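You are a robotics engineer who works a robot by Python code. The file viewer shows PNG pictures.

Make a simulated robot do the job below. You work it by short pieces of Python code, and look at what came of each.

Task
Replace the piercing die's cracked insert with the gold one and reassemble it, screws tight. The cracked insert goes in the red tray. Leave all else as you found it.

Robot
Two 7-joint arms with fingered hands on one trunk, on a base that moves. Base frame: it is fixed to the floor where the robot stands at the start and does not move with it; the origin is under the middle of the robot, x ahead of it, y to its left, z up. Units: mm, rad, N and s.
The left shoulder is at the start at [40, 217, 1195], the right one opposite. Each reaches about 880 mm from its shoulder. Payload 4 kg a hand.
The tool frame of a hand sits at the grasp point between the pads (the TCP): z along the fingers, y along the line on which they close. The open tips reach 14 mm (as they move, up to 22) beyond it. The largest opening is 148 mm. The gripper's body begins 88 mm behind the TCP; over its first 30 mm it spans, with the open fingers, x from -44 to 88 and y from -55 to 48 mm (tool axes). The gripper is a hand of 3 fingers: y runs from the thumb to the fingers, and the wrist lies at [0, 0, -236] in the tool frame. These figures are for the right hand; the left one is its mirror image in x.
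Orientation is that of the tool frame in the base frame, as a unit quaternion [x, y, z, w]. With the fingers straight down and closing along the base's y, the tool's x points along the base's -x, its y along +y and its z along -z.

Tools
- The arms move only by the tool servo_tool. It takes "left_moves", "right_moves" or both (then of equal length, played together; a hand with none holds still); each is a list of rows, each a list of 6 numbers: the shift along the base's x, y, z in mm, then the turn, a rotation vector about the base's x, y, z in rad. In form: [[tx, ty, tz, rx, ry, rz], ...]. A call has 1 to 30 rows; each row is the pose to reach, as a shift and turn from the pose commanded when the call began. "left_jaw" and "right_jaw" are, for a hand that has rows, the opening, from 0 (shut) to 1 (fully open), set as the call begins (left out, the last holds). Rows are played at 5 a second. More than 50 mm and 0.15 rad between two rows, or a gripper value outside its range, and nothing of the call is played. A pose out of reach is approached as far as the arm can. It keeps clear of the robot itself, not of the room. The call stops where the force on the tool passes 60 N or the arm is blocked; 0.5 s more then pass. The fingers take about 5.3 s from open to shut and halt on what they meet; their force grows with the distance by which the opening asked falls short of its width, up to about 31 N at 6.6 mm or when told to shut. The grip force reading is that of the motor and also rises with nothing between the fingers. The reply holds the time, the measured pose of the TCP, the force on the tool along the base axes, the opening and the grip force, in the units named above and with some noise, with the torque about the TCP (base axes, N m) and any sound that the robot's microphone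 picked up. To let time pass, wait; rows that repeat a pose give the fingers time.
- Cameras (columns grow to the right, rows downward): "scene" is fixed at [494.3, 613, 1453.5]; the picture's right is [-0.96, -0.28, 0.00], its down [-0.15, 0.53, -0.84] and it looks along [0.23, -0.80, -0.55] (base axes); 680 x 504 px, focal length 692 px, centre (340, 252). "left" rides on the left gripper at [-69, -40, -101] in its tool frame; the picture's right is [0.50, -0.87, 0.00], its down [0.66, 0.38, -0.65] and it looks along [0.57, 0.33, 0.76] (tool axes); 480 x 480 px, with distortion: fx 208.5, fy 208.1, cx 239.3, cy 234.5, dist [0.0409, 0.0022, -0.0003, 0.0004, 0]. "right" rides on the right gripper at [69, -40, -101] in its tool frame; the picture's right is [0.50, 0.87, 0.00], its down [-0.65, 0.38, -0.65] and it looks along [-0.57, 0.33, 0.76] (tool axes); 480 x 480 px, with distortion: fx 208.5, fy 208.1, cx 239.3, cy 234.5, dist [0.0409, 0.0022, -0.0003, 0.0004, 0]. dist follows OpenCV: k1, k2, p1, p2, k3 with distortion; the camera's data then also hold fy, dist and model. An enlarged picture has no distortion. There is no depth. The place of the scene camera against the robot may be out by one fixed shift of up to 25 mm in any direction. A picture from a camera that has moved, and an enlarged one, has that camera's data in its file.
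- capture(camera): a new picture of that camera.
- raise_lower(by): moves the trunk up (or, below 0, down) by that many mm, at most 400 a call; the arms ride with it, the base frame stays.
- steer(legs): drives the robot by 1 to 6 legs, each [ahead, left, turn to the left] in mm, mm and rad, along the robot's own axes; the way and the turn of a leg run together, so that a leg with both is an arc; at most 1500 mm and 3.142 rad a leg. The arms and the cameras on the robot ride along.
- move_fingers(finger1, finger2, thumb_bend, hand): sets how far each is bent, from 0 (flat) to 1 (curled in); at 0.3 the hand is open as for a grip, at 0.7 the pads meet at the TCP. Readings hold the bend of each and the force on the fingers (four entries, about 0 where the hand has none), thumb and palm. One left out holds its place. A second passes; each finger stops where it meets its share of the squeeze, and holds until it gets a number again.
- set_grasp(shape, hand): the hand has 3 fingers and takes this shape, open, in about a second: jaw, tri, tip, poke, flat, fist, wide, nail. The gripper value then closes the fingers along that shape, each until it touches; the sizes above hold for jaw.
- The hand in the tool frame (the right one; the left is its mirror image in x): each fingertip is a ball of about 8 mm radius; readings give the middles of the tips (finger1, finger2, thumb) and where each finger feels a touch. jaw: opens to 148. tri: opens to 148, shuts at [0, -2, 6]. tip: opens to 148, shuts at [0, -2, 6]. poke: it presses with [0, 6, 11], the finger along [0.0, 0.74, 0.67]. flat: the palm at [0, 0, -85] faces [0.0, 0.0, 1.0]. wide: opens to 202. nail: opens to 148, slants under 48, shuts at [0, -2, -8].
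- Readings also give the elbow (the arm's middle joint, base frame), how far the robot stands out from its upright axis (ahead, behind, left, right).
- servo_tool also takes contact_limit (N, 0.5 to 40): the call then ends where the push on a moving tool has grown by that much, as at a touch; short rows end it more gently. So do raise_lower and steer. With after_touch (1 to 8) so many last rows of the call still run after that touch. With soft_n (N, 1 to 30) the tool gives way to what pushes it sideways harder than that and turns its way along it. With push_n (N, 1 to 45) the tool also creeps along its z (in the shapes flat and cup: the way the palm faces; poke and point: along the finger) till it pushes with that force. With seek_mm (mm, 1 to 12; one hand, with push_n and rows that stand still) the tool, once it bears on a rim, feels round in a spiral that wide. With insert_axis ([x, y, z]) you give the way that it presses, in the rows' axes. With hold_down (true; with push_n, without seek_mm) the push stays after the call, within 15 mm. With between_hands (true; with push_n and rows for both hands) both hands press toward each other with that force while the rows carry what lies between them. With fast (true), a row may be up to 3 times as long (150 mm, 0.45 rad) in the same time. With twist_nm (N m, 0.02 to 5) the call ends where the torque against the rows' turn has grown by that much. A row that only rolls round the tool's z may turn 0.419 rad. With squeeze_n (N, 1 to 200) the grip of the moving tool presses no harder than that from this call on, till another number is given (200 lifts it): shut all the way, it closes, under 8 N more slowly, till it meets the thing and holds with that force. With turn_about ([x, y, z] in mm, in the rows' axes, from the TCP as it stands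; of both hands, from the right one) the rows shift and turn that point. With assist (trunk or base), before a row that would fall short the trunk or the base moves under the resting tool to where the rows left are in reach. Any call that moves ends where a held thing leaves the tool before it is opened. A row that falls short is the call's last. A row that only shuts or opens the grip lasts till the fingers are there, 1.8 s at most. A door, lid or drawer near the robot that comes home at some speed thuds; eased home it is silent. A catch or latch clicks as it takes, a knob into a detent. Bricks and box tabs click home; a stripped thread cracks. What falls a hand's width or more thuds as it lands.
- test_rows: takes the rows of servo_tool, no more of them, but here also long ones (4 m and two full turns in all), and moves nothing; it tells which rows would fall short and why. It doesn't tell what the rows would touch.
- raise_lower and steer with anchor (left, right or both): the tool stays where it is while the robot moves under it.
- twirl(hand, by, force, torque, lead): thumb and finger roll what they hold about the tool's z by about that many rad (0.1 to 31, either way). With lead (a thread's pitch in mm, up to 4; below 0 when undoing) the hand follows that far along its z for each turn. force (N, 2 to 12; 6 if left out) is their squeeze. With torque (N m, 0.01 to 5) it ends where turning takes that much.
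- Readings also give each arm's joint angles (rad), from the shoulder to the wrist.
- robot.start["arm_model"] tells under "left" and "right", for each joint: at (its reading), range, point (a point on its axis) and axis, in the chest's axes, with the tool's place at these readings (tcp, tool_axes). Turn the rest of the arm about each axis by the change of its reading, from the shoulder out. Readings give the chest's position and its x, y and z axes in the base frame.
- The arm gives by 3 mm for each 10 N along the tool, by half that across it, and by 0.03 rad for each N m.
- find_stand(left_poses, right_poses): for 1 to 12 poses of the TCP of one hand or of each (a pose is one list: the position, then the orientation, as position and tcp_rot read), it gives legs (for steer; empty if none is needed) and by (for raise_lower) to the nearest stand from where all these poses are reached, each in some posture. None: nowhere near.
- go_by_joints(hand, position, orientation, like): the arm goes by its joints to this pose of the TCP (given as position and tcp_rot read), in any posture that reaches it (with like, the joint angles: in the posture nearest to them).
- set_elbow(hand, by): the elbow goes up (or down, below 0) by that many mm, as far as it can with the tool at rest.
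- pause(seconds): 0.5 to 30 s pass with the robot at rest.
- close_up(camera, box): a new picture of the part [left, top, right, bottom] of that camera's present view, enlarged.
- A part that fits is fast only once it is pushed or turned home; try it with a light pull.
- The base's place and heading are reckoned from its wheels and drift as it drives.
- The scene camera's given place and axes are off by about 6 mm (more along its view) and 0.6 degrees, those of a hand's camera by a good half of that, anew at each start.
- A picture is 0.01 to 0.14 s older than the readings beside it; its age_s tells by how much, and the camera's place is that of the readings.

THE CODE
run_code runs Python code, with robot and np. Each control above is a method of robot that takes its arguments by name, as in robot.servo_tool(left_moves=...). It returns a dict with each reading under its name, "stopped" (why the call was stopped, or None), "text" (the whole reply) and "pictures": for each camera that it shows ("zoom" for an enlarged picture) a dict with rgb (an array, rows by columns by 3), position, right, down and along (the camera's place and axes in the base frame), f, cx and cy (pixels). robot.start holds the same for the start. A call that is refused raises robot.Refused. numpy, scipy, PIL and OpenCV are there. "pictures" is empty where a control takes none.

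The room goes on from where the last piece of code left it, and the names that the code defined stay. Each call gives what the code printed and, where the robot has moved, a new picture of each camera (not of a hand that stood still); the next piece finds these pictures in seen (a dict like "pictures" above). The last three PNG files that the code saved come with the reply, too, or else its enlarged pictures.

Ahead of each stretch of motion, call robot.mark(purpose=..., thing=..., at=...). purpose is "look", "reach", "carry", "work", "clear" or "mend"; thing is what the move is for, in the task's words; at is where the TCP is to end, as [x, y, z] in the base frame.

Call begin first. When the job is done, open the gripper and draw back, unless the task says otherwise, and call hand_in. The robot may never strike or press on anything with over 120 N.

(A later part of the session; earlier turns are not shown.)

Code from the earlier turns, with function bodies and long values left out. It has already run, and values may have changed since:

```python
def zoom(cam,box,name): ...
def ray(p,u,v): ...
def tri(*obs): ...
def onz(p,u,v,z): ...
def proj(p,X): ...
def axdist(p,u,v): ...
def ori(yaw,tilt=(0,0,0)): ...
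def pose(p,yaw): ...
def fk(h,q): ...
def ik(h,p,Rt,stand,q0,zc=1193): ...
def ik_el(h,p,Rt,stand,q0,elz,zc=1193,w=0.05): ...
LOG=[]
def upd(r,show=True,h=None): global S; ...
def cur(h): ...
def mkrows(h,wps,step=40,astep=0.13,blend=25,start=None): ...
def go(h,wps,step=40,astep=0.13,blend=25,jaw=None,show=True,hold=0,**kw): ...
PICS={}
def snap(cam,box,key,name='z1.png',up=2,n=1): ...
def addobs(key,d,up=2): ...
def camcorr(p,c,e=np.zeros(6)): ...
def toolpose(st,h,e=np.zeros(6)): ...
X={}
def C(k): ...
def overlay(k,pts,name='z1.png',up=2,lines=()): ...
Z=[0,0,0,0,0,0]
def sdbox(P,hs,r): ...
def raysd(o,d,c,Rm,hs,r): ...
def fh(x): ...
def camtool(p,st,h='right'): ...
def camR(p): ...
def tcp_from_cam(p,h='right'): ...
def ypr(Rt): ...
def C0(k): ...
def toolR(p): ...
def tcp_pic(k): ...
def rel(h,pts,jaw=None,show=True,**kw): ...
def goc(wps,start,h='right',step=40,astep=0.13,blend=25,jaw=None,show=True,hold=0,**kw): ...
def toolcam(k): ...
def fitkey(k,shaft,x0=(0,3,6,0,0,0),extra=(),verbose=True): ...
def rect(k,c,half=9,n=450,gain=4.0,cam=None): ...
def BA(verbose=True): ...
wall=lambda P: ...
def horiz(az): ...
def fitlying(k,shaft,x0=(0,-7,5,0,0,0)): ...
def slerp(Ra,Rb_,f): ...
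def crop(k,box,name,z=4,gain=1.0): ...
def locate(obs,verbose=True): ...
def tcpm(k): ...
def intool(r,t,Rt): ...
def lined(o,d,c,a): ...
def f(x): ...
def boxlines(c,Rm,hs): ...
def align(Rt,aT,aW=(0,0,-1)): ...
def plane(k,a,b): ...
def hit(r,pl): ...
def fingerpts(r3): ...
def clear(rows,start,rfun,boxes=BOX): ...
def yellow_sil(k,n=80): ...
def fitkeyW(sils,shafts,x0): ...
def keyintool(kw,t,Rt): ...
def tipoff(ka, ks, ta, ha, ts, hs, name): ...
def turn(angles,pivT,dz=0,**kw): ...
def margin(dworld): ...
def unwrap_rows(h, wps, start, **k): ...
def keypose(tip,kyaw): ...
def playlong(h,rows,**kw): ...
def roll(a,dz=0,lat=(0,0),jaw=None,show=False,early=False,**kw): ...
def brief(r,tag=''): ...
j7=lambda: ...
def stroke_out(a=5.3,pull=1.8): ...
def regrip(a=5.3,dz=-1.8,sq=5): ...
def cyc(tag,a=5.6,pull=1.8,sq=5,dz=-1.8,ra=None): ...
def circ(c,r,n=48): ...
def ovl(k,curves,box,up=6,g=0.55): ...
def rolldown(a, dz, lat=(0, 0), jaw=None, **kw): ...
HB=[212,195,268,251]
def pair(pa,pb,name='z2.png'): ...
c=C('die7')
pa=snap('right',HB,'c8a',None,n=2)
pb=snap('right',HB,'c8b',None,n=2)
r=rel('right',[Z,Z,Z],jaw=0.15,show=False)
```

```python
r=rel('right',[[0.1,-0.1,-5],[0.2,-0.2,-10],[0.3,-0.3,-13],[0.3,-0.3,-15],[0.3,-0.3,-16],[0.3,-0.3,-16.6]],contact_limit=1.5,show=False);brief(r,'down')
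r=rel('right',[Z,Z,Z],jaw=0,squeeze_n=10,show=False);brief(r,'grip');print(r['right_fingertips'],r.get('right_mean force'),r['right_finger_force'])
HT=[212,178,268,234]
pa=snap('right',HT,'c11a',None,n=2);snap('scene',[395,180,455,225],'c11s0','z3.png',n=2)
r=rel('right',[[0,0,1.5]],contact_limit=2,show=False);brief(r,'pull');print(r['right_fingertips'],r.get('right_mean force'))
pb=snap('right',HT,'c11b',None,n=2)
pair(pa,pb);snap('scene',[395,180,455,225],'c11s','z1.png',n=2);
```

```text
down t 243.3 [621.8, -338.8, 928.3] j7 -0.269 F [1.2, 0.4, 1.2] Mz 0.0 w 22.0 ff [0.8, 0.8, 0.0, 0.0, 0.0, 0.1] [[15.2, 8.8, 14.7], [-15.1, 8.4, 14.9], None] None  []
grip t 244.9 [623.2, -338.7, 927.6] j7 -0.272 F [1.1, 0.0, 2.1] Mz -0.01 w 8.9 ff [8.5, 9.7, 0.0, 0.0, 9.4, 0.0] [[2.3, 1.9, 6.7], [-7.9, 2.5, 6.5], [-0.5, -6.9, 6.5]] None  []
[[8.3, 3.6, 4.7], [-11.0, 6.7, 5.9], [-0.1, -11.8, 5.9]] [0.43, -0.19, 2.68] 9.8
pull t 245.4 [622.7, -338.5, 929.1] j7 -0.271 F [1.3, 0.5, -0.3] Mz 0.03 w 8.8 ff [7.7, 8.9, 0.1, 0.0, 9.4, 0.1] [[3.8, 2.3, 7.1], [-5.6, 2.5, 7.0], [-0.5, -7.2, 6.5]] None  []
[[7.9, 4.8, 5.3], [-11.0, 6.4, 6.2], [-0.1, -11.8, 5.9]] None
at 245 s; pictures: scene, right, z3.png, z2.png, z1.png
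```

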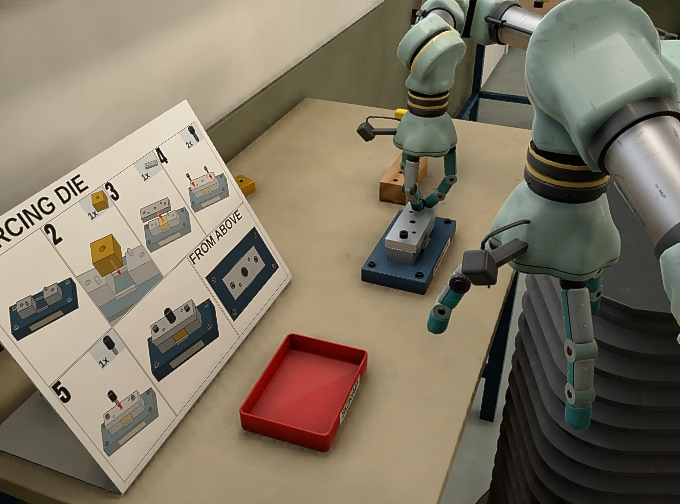

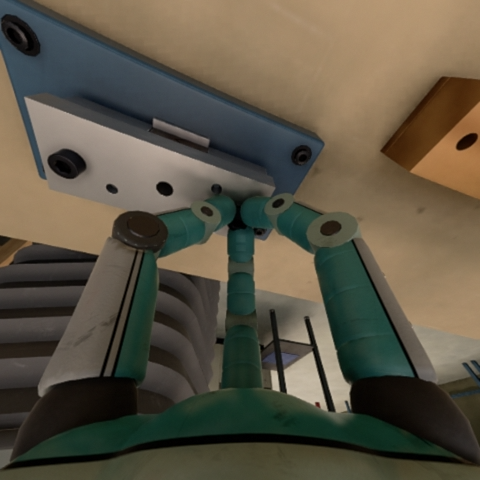

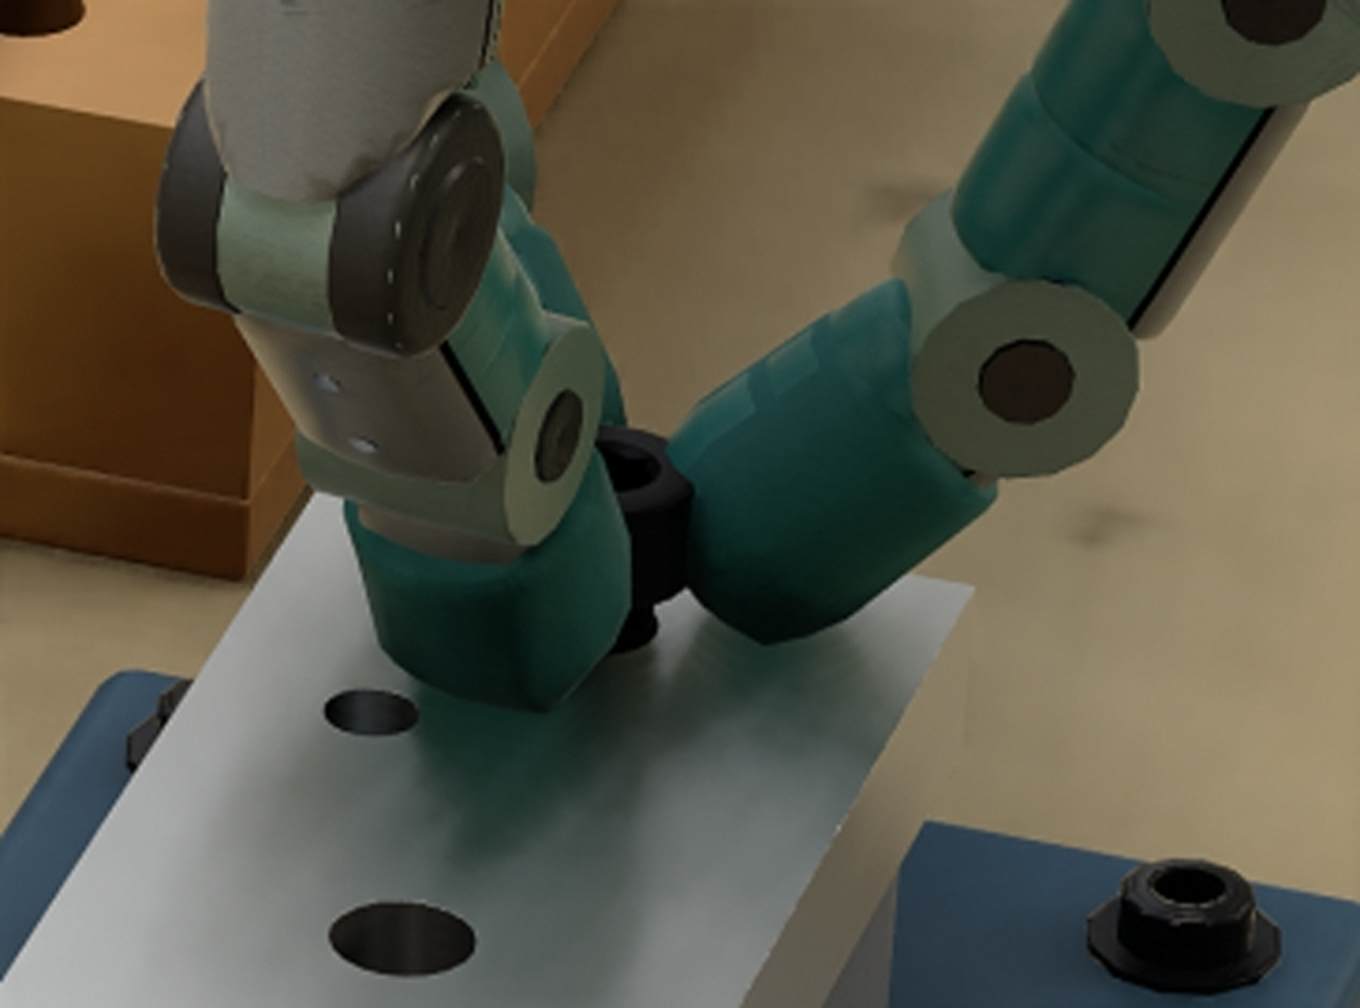

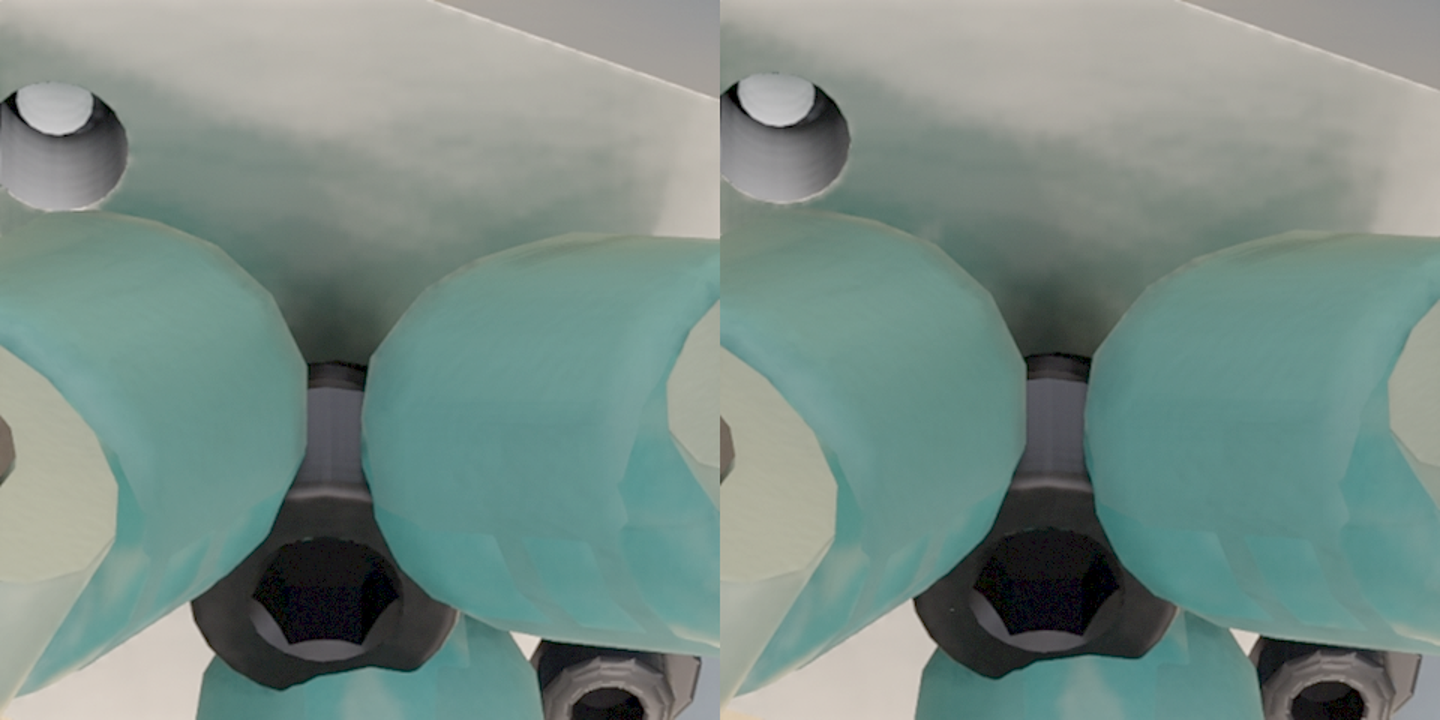

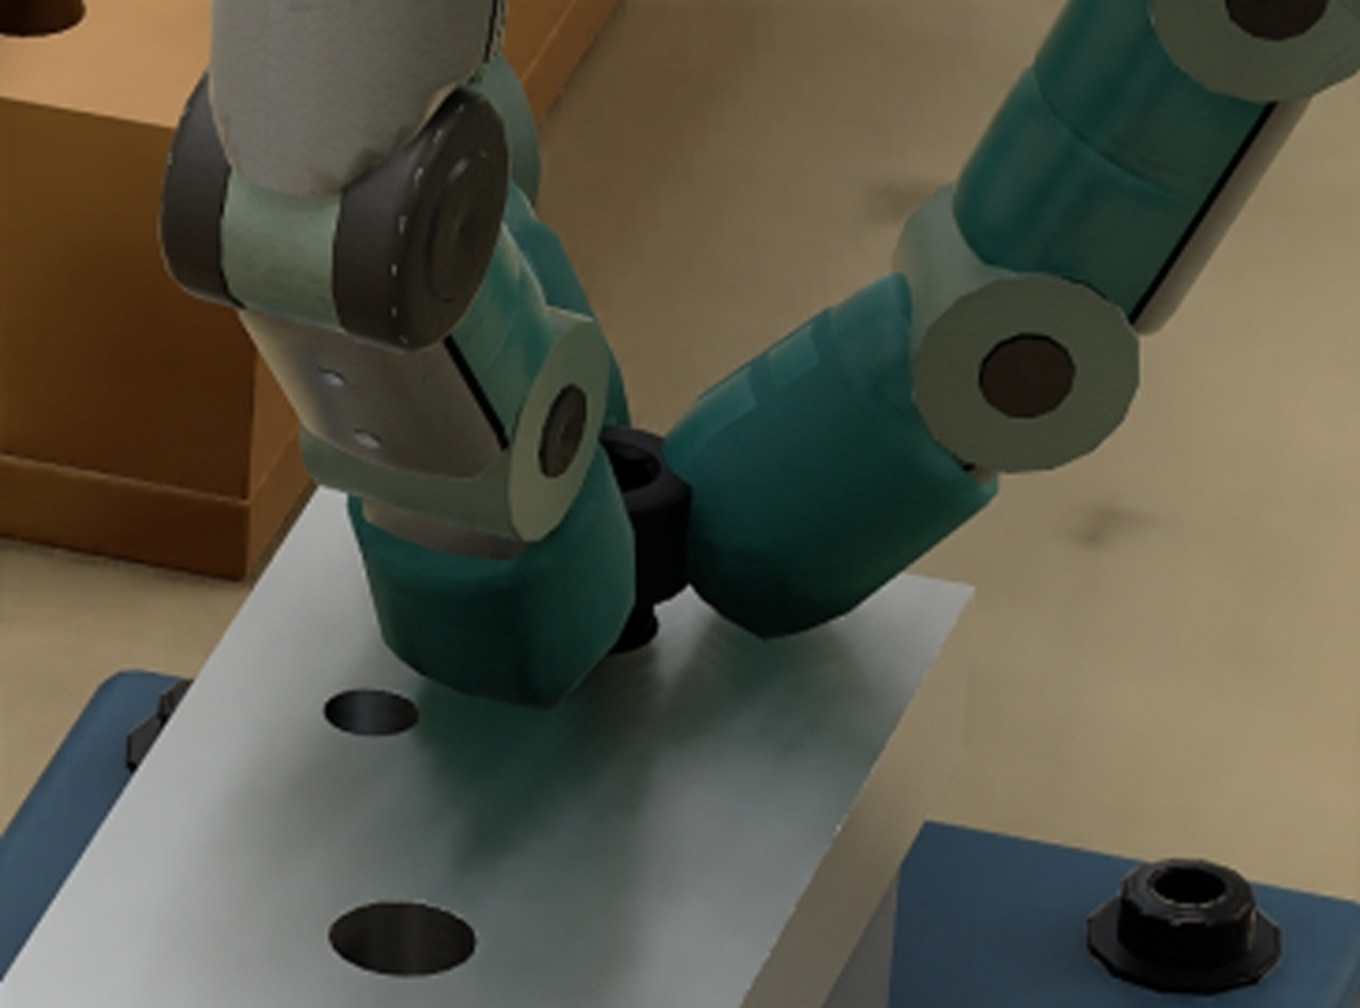

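```python
r=rel('right',[[-1.0,0,1.6]],contact_limit=3,show=False);brief(r,'pull');print(r['right_fingertips'],r.get('right_mean force'))
pc=snap('right',HT,'c12b',None,n=2)
pair(pb,pc);snap('scene',[395,180,455,225],'c12s','z1.png',n=2)
print(PICS['c12s']['r'].keys())
```

```text
pull t 246.4 [621.4, -338.9, 929.4] j7 -0.271 F [0.7, 1.0, 0.1] Mz 0.02 w 8.7 ff [7.5, 9.4, 0.0, 0.0, 9.2, 0.0] [[3.6, 1.8, 6.3], [-5.9, 2.7, 6.9], [-0.4, -6.8, 7.0]] stopped in row 1 (right hand): the force on the tool changed by as much as was asked; the commanded pose now lies on the row's line, as far along as the tool got  []
[[7.9, 4.8, 5.3], [-10.6, 5.4, 6.2], [-0.1, -11.8, 5.9]] None
dict_keys(['stopped', 'text', '11.20 times; it has an f, cx and cy of its own'])
at 246 s; pictures: scene, z2.png, z1.png
```

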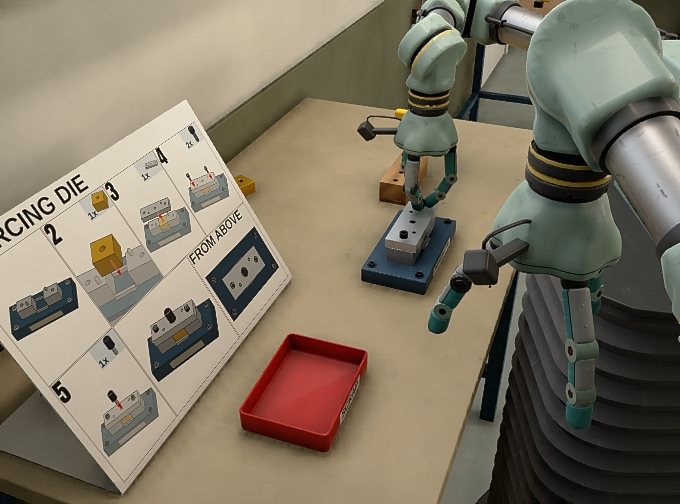

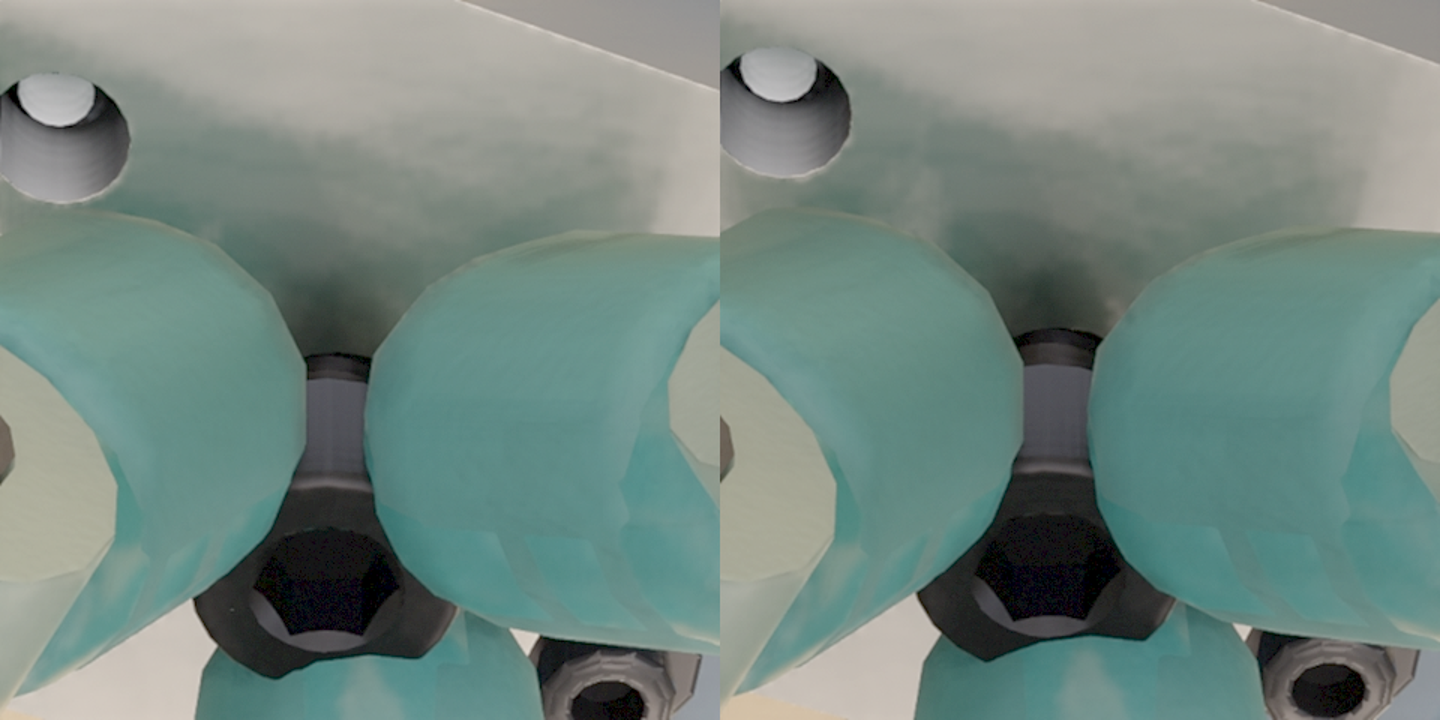

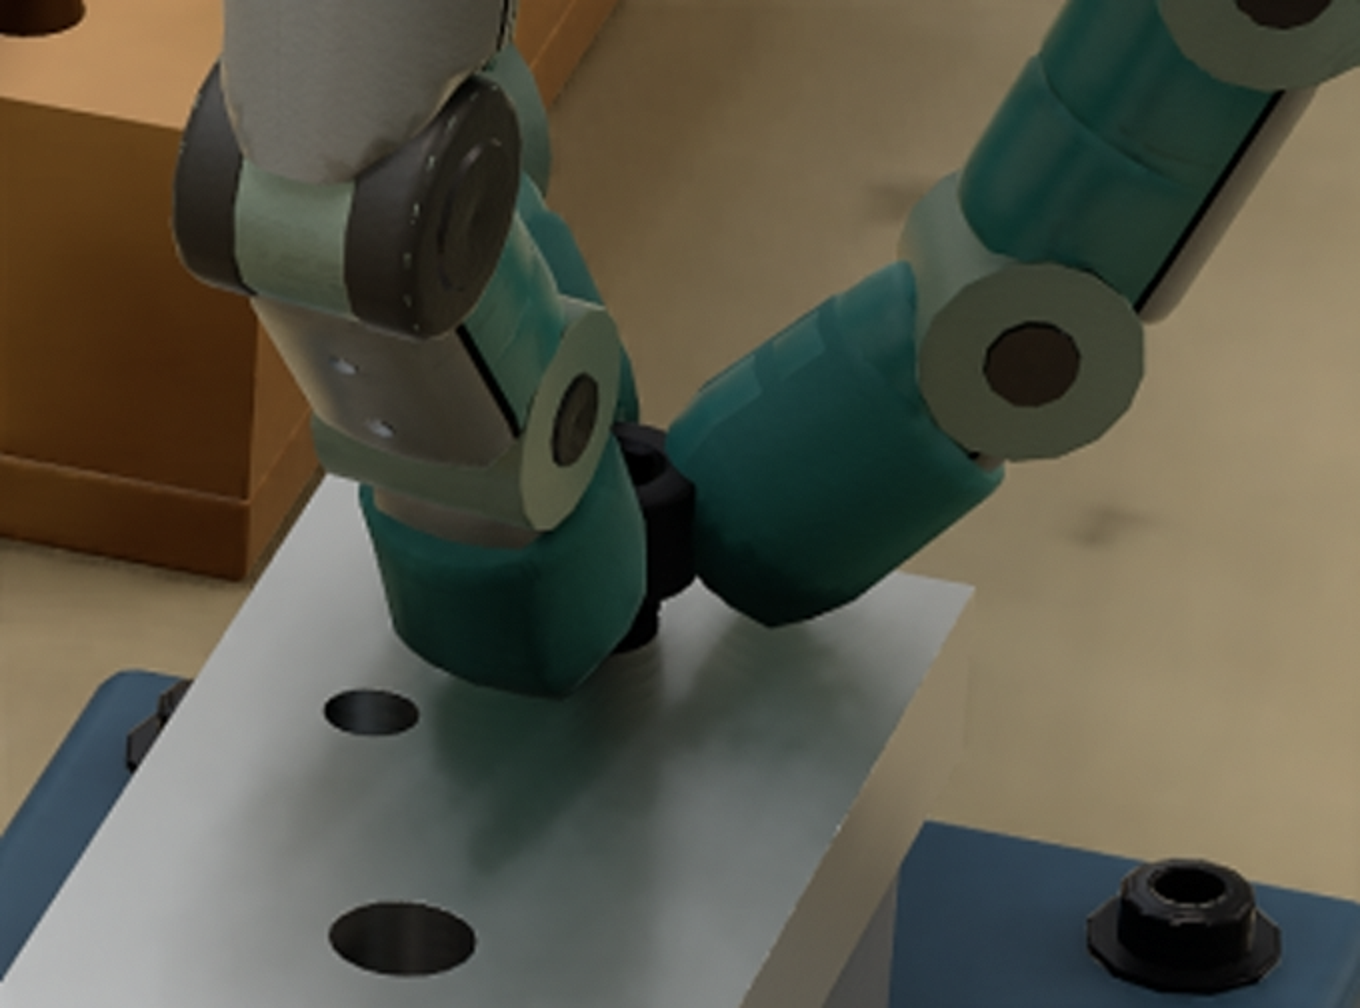

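```python
r=rel('right',[[0.3,0,2.0]],contact_limit=8,show=False);brief(r,'pull');print(r['right_fingertips'],r.get('right_mean force'))
pd=snap('right',HT,'c13b',None,n=2)
pair(pc,pd);snap('scene',[395,180,455,225],'c13s','z1.png',n=2);
```

```text
pull t 247.5 [621.6, -338.8, 930.9] j7 -0.272 F [-1.2, -0.4, 0.6] Mz -0.05 w 9.5 ff [7.4, 10.3, 0.1, 0.0, 9.4, 0.1] [[3.8, 1.7, 5.4], [-6.4, 3.1, 6.6], [-0.6, -7.1, 6.8]] None  []
[[7.9, 4.8, 5.3], [-11.1, 6.6, 5.9], [-0.2, -11.9, 5.2]] None
at 248 s; pictures: scene, z2.png, z1.png
```

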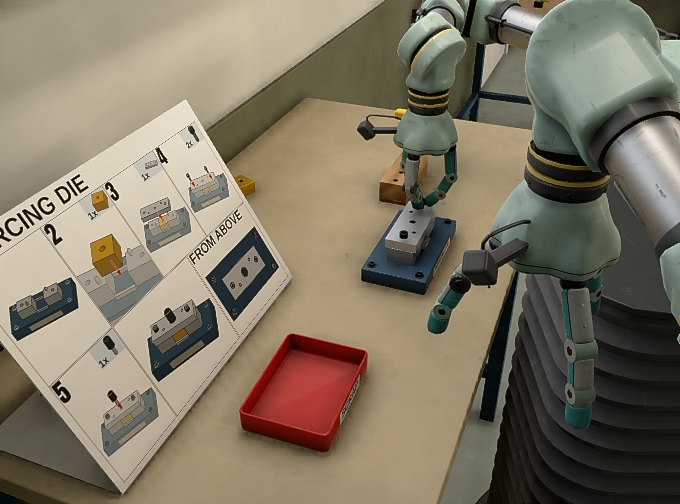

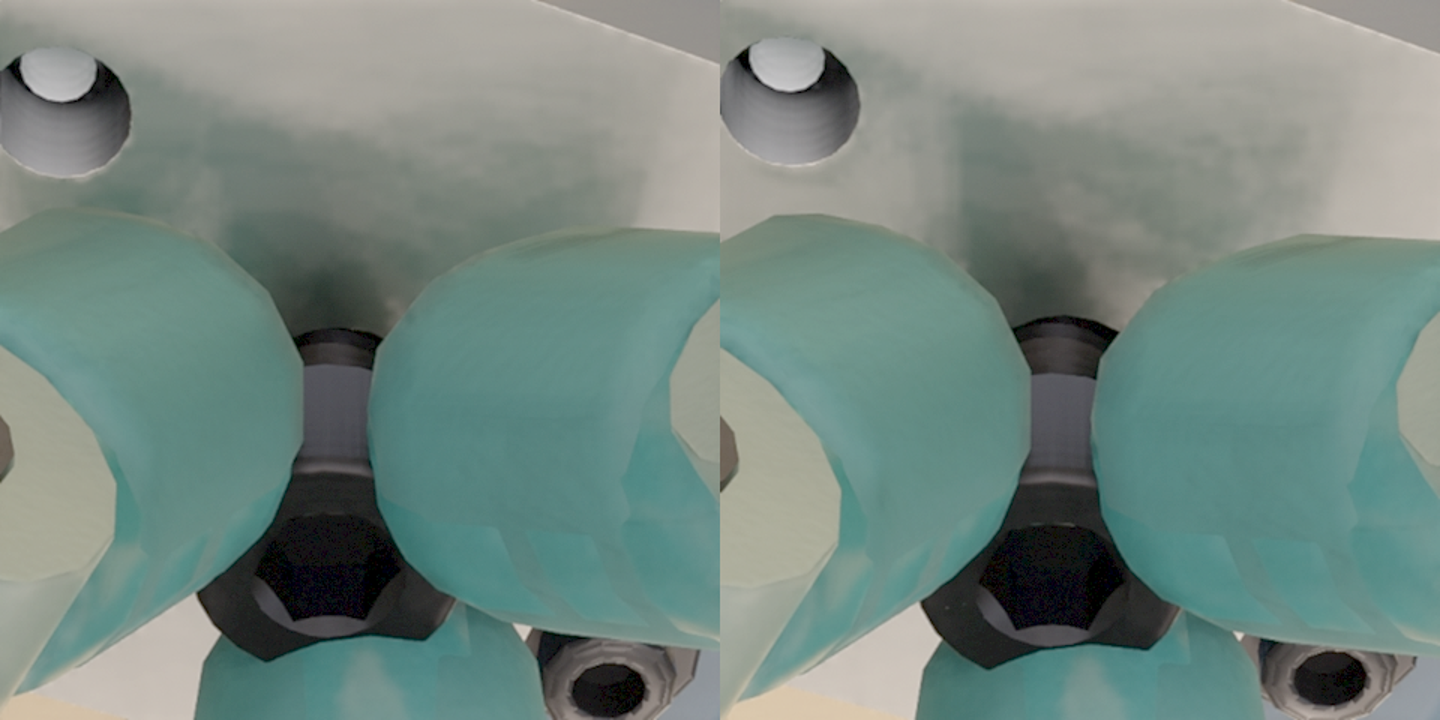

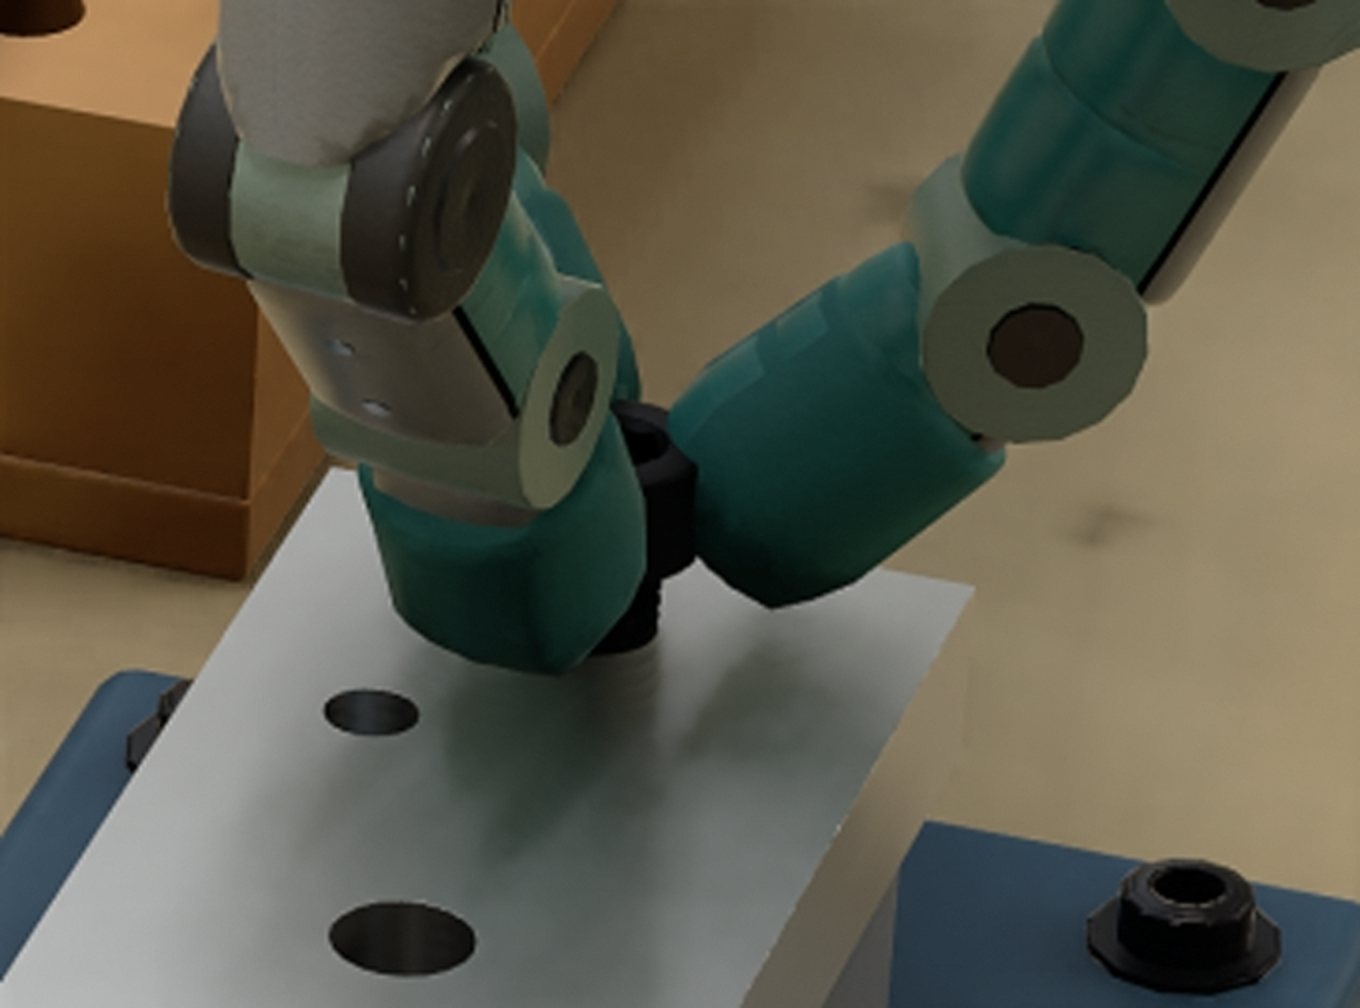

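```python
robot.mark(purpose='carry',thing='first screw: to a hole of the wooden block',at=[684.5,-498,906])
r=rel('right',[[0,0,4],[0,0,10],[0,0,16]],contact_limit=6,show=False);brief(r,'lift')
assert not r['stopped']
p0,Rr=cur('right');h2=np.array(X['h2'])
go('right',[(p0+[0,0,10],None),([h2[0]-8,h2[1]+25,950],None),([h2[0]+1.3,h2[1],927],None)],step=30,blend=15)
snap('right',[190,140,290,240],'d1a','z2.png',n=2);snap('scene',[375,140,435,185],'d1s','z1.png',n=2);
```

```text
lift t 248.8 [620.7, -340.3, 947.7] j7 -0.293 F [-0.8, 0.5, 1.0] Mz -0.01 w 8.5 ff [6.9, 9.7, 0.0, 0.0, 8.9, 0.0] [[2.8, 3.3, 7.0], [-7.2, 2.5, 6.7], [-1.5, -7.7, 6.7]] None  []
t 251.0 stopped: None
  right [687.2, -497.5, 928.1] ypr [164.49   0.11   0.02] F [0.1, 0.6, 0.9] M [0.01, 0.03, -0.01] w 8.8 gf 10.2
    tips [[8.3, 5.4, 6.2], [-9.7, 7.4, 5.3], [-0.2, -11.9, 5.2]] bend [0.69, 0.68, 0.67] ff [7.7, 10.3, 0.0, 0.0, 9.0, 0.0] q [1.789, 1.335, -1.7, 2.084, -2.135, 1.974, -0.929]
    {'right_touch': [[3.8, 2.9, 7.2], [-5.7, 4.2, 6.6], [-1.1, -7.3, 6.6]], "right joints allow a turn about the tool's z of": [4.014, -2.094]}
at 251 s; pictures: scene, right, z2.png, z1.png
```

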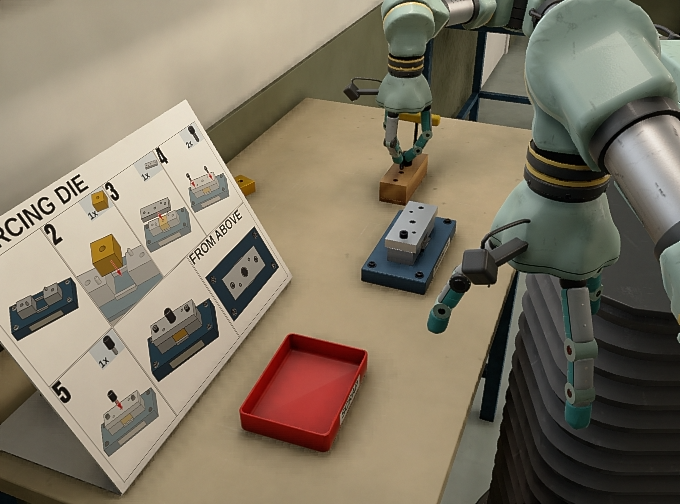

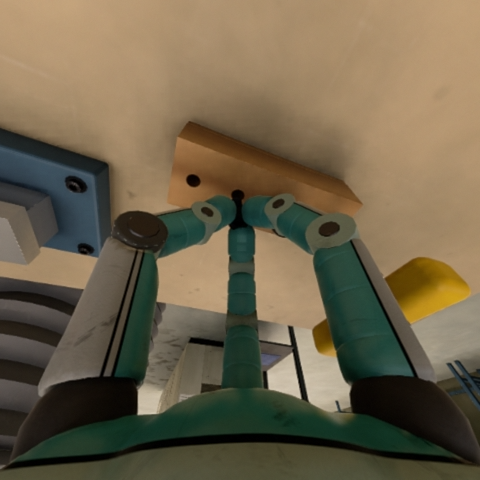

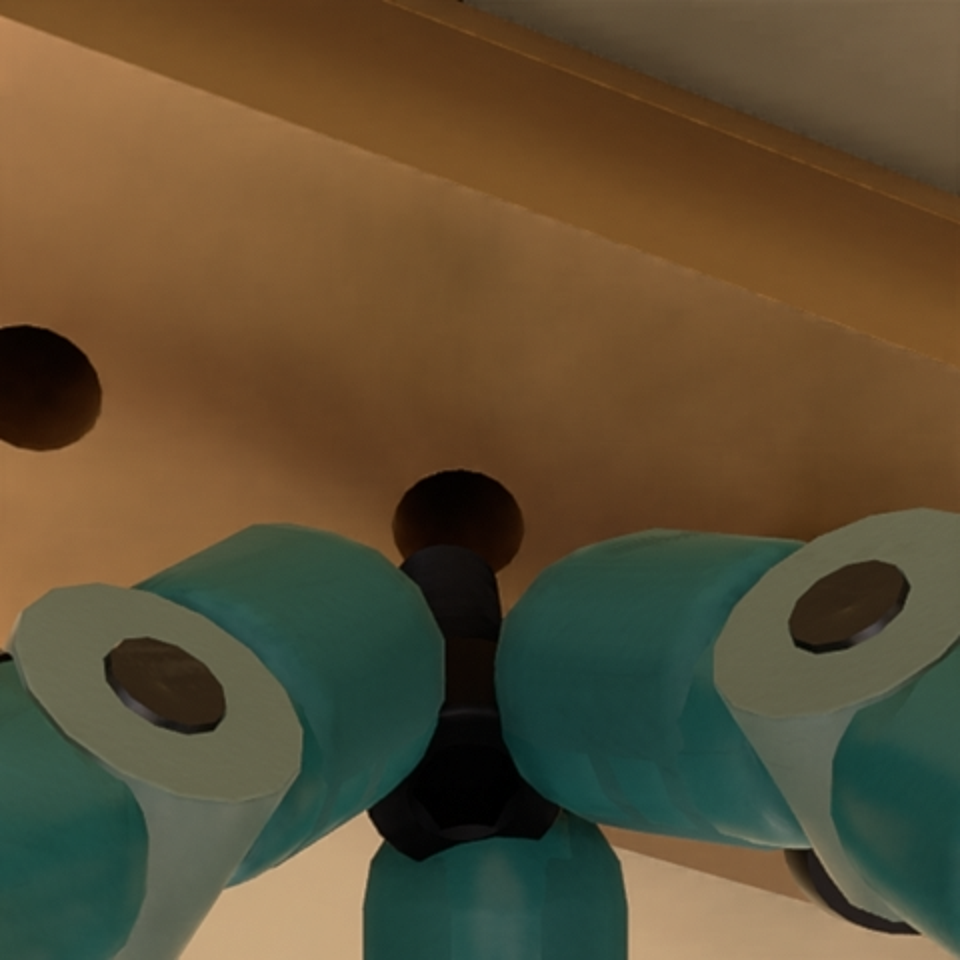

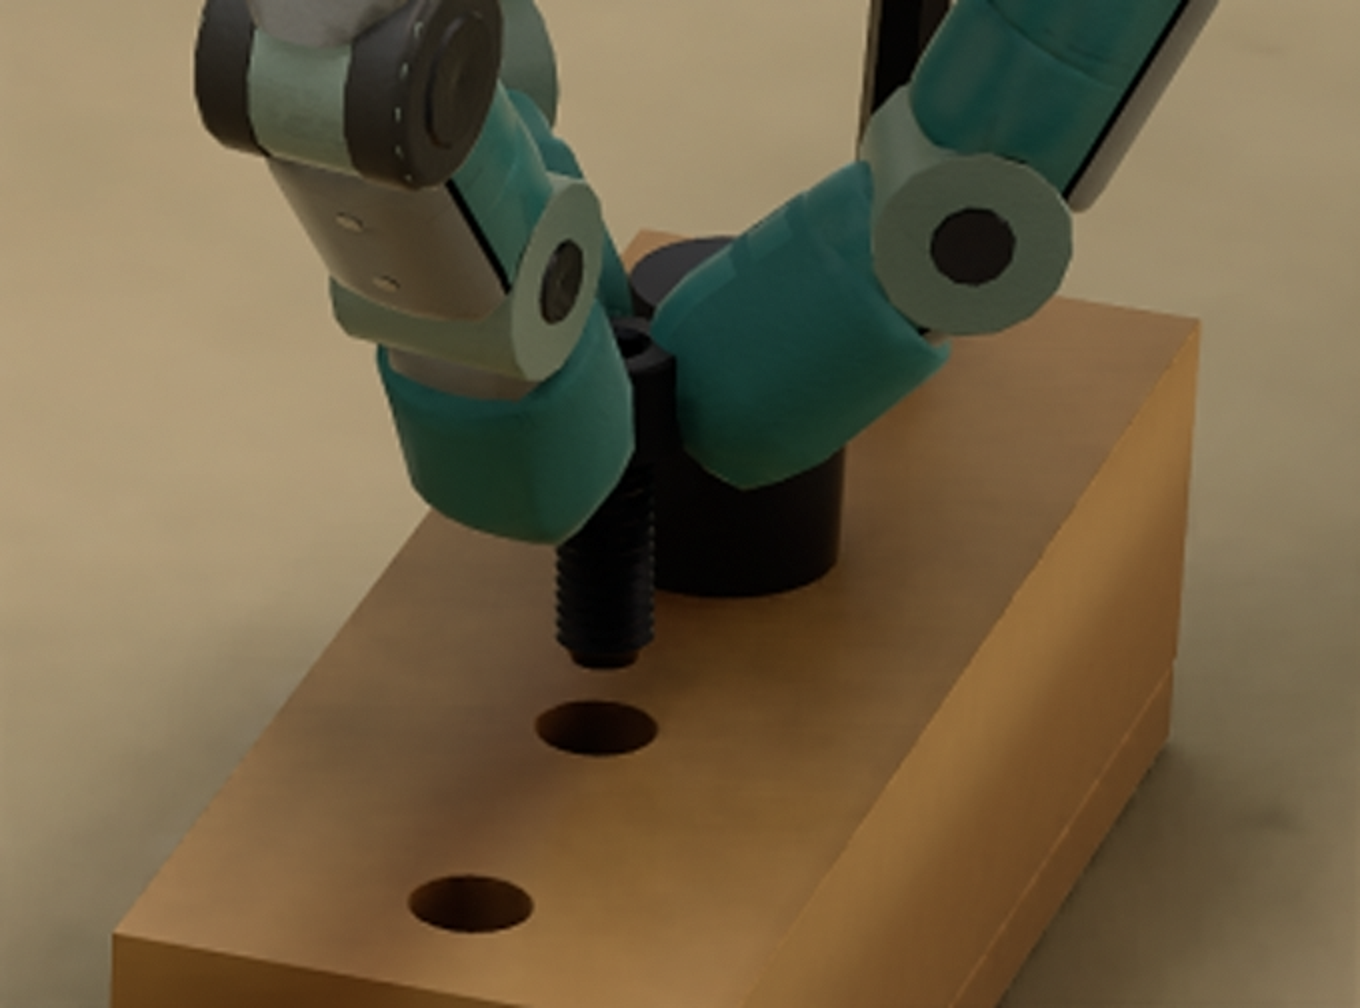

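```python
d=tipoff('d1a','d1s',(450,587),(458,525),(605,636),(597,728),'h2')
snap('right',[178,150,258,230],'d1b',None,n=8)
ovl('d1b',[],[30,100,450,400],up=3,g=0.35).save('z1.png')
print(C('d1b')['position'],X['h1'])
```

```text
offset [ 0.42 -0.53 -8.74] res px [ 0.18  0.91 -0.85  0.51]
[ 760.4  -478.55 1027.34] [ 686.63 -464.81  890.4 ]
at 251 s; pictures: z1.png
```

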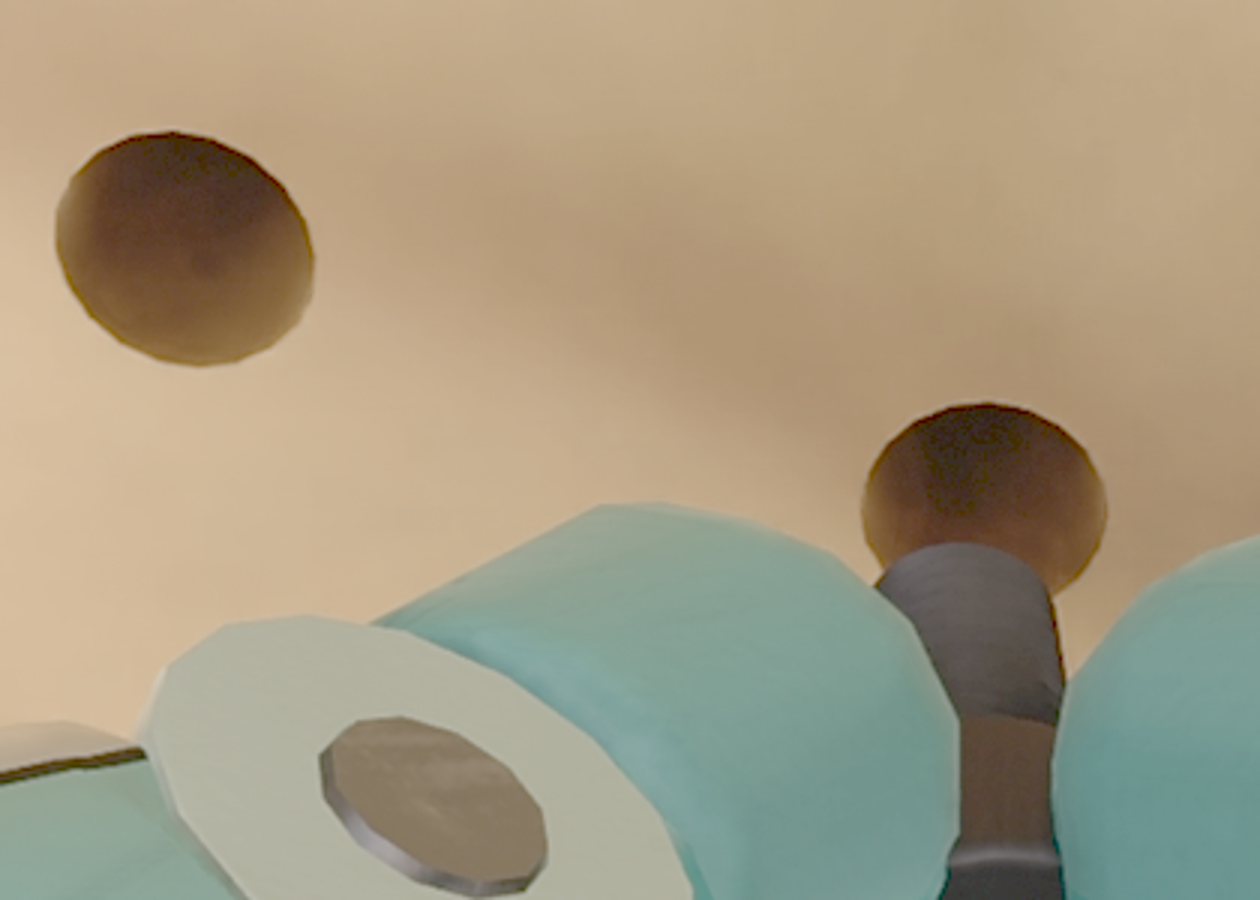

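```python
rows=[[0.4,-0.5,-4],[0.4,-0.5,-8],[0.4,-0.4,-12],[0.4,-0.2,-16],[0.4,0,-20],[0.4,0.1,-22],[0.4,0.1,-23]]
r=rel('right',rows,contact_limit=2.5,show=False);brief(r,'in')
snap('right',[190,140,290,240],'d2a','z2.png',n=2);snap('scene',[375,140,435,185],'d2s','z1.png',n=2);
```

```text
in t 253.3 [687.0, -496.9, 905.0] j7 -0.89 F [-0.7, 0.8, 0.6] Mz -0.01 w 8.9 ff [7.9, 10.2, 0.0, 0.0, 10.7, 0.0] [[4.1, 2.6, 6.6], [-5.4, 2.7, 6.5], [-1.0, -7.2, 8.2]] stopped in row 7 (right hand): the force on the tool changed by as much as was asked; the commanded pose now lies on the row's line, as far along as the tool got  []
at 253 s; pictures: scene, right, z2.png, z1.png
```

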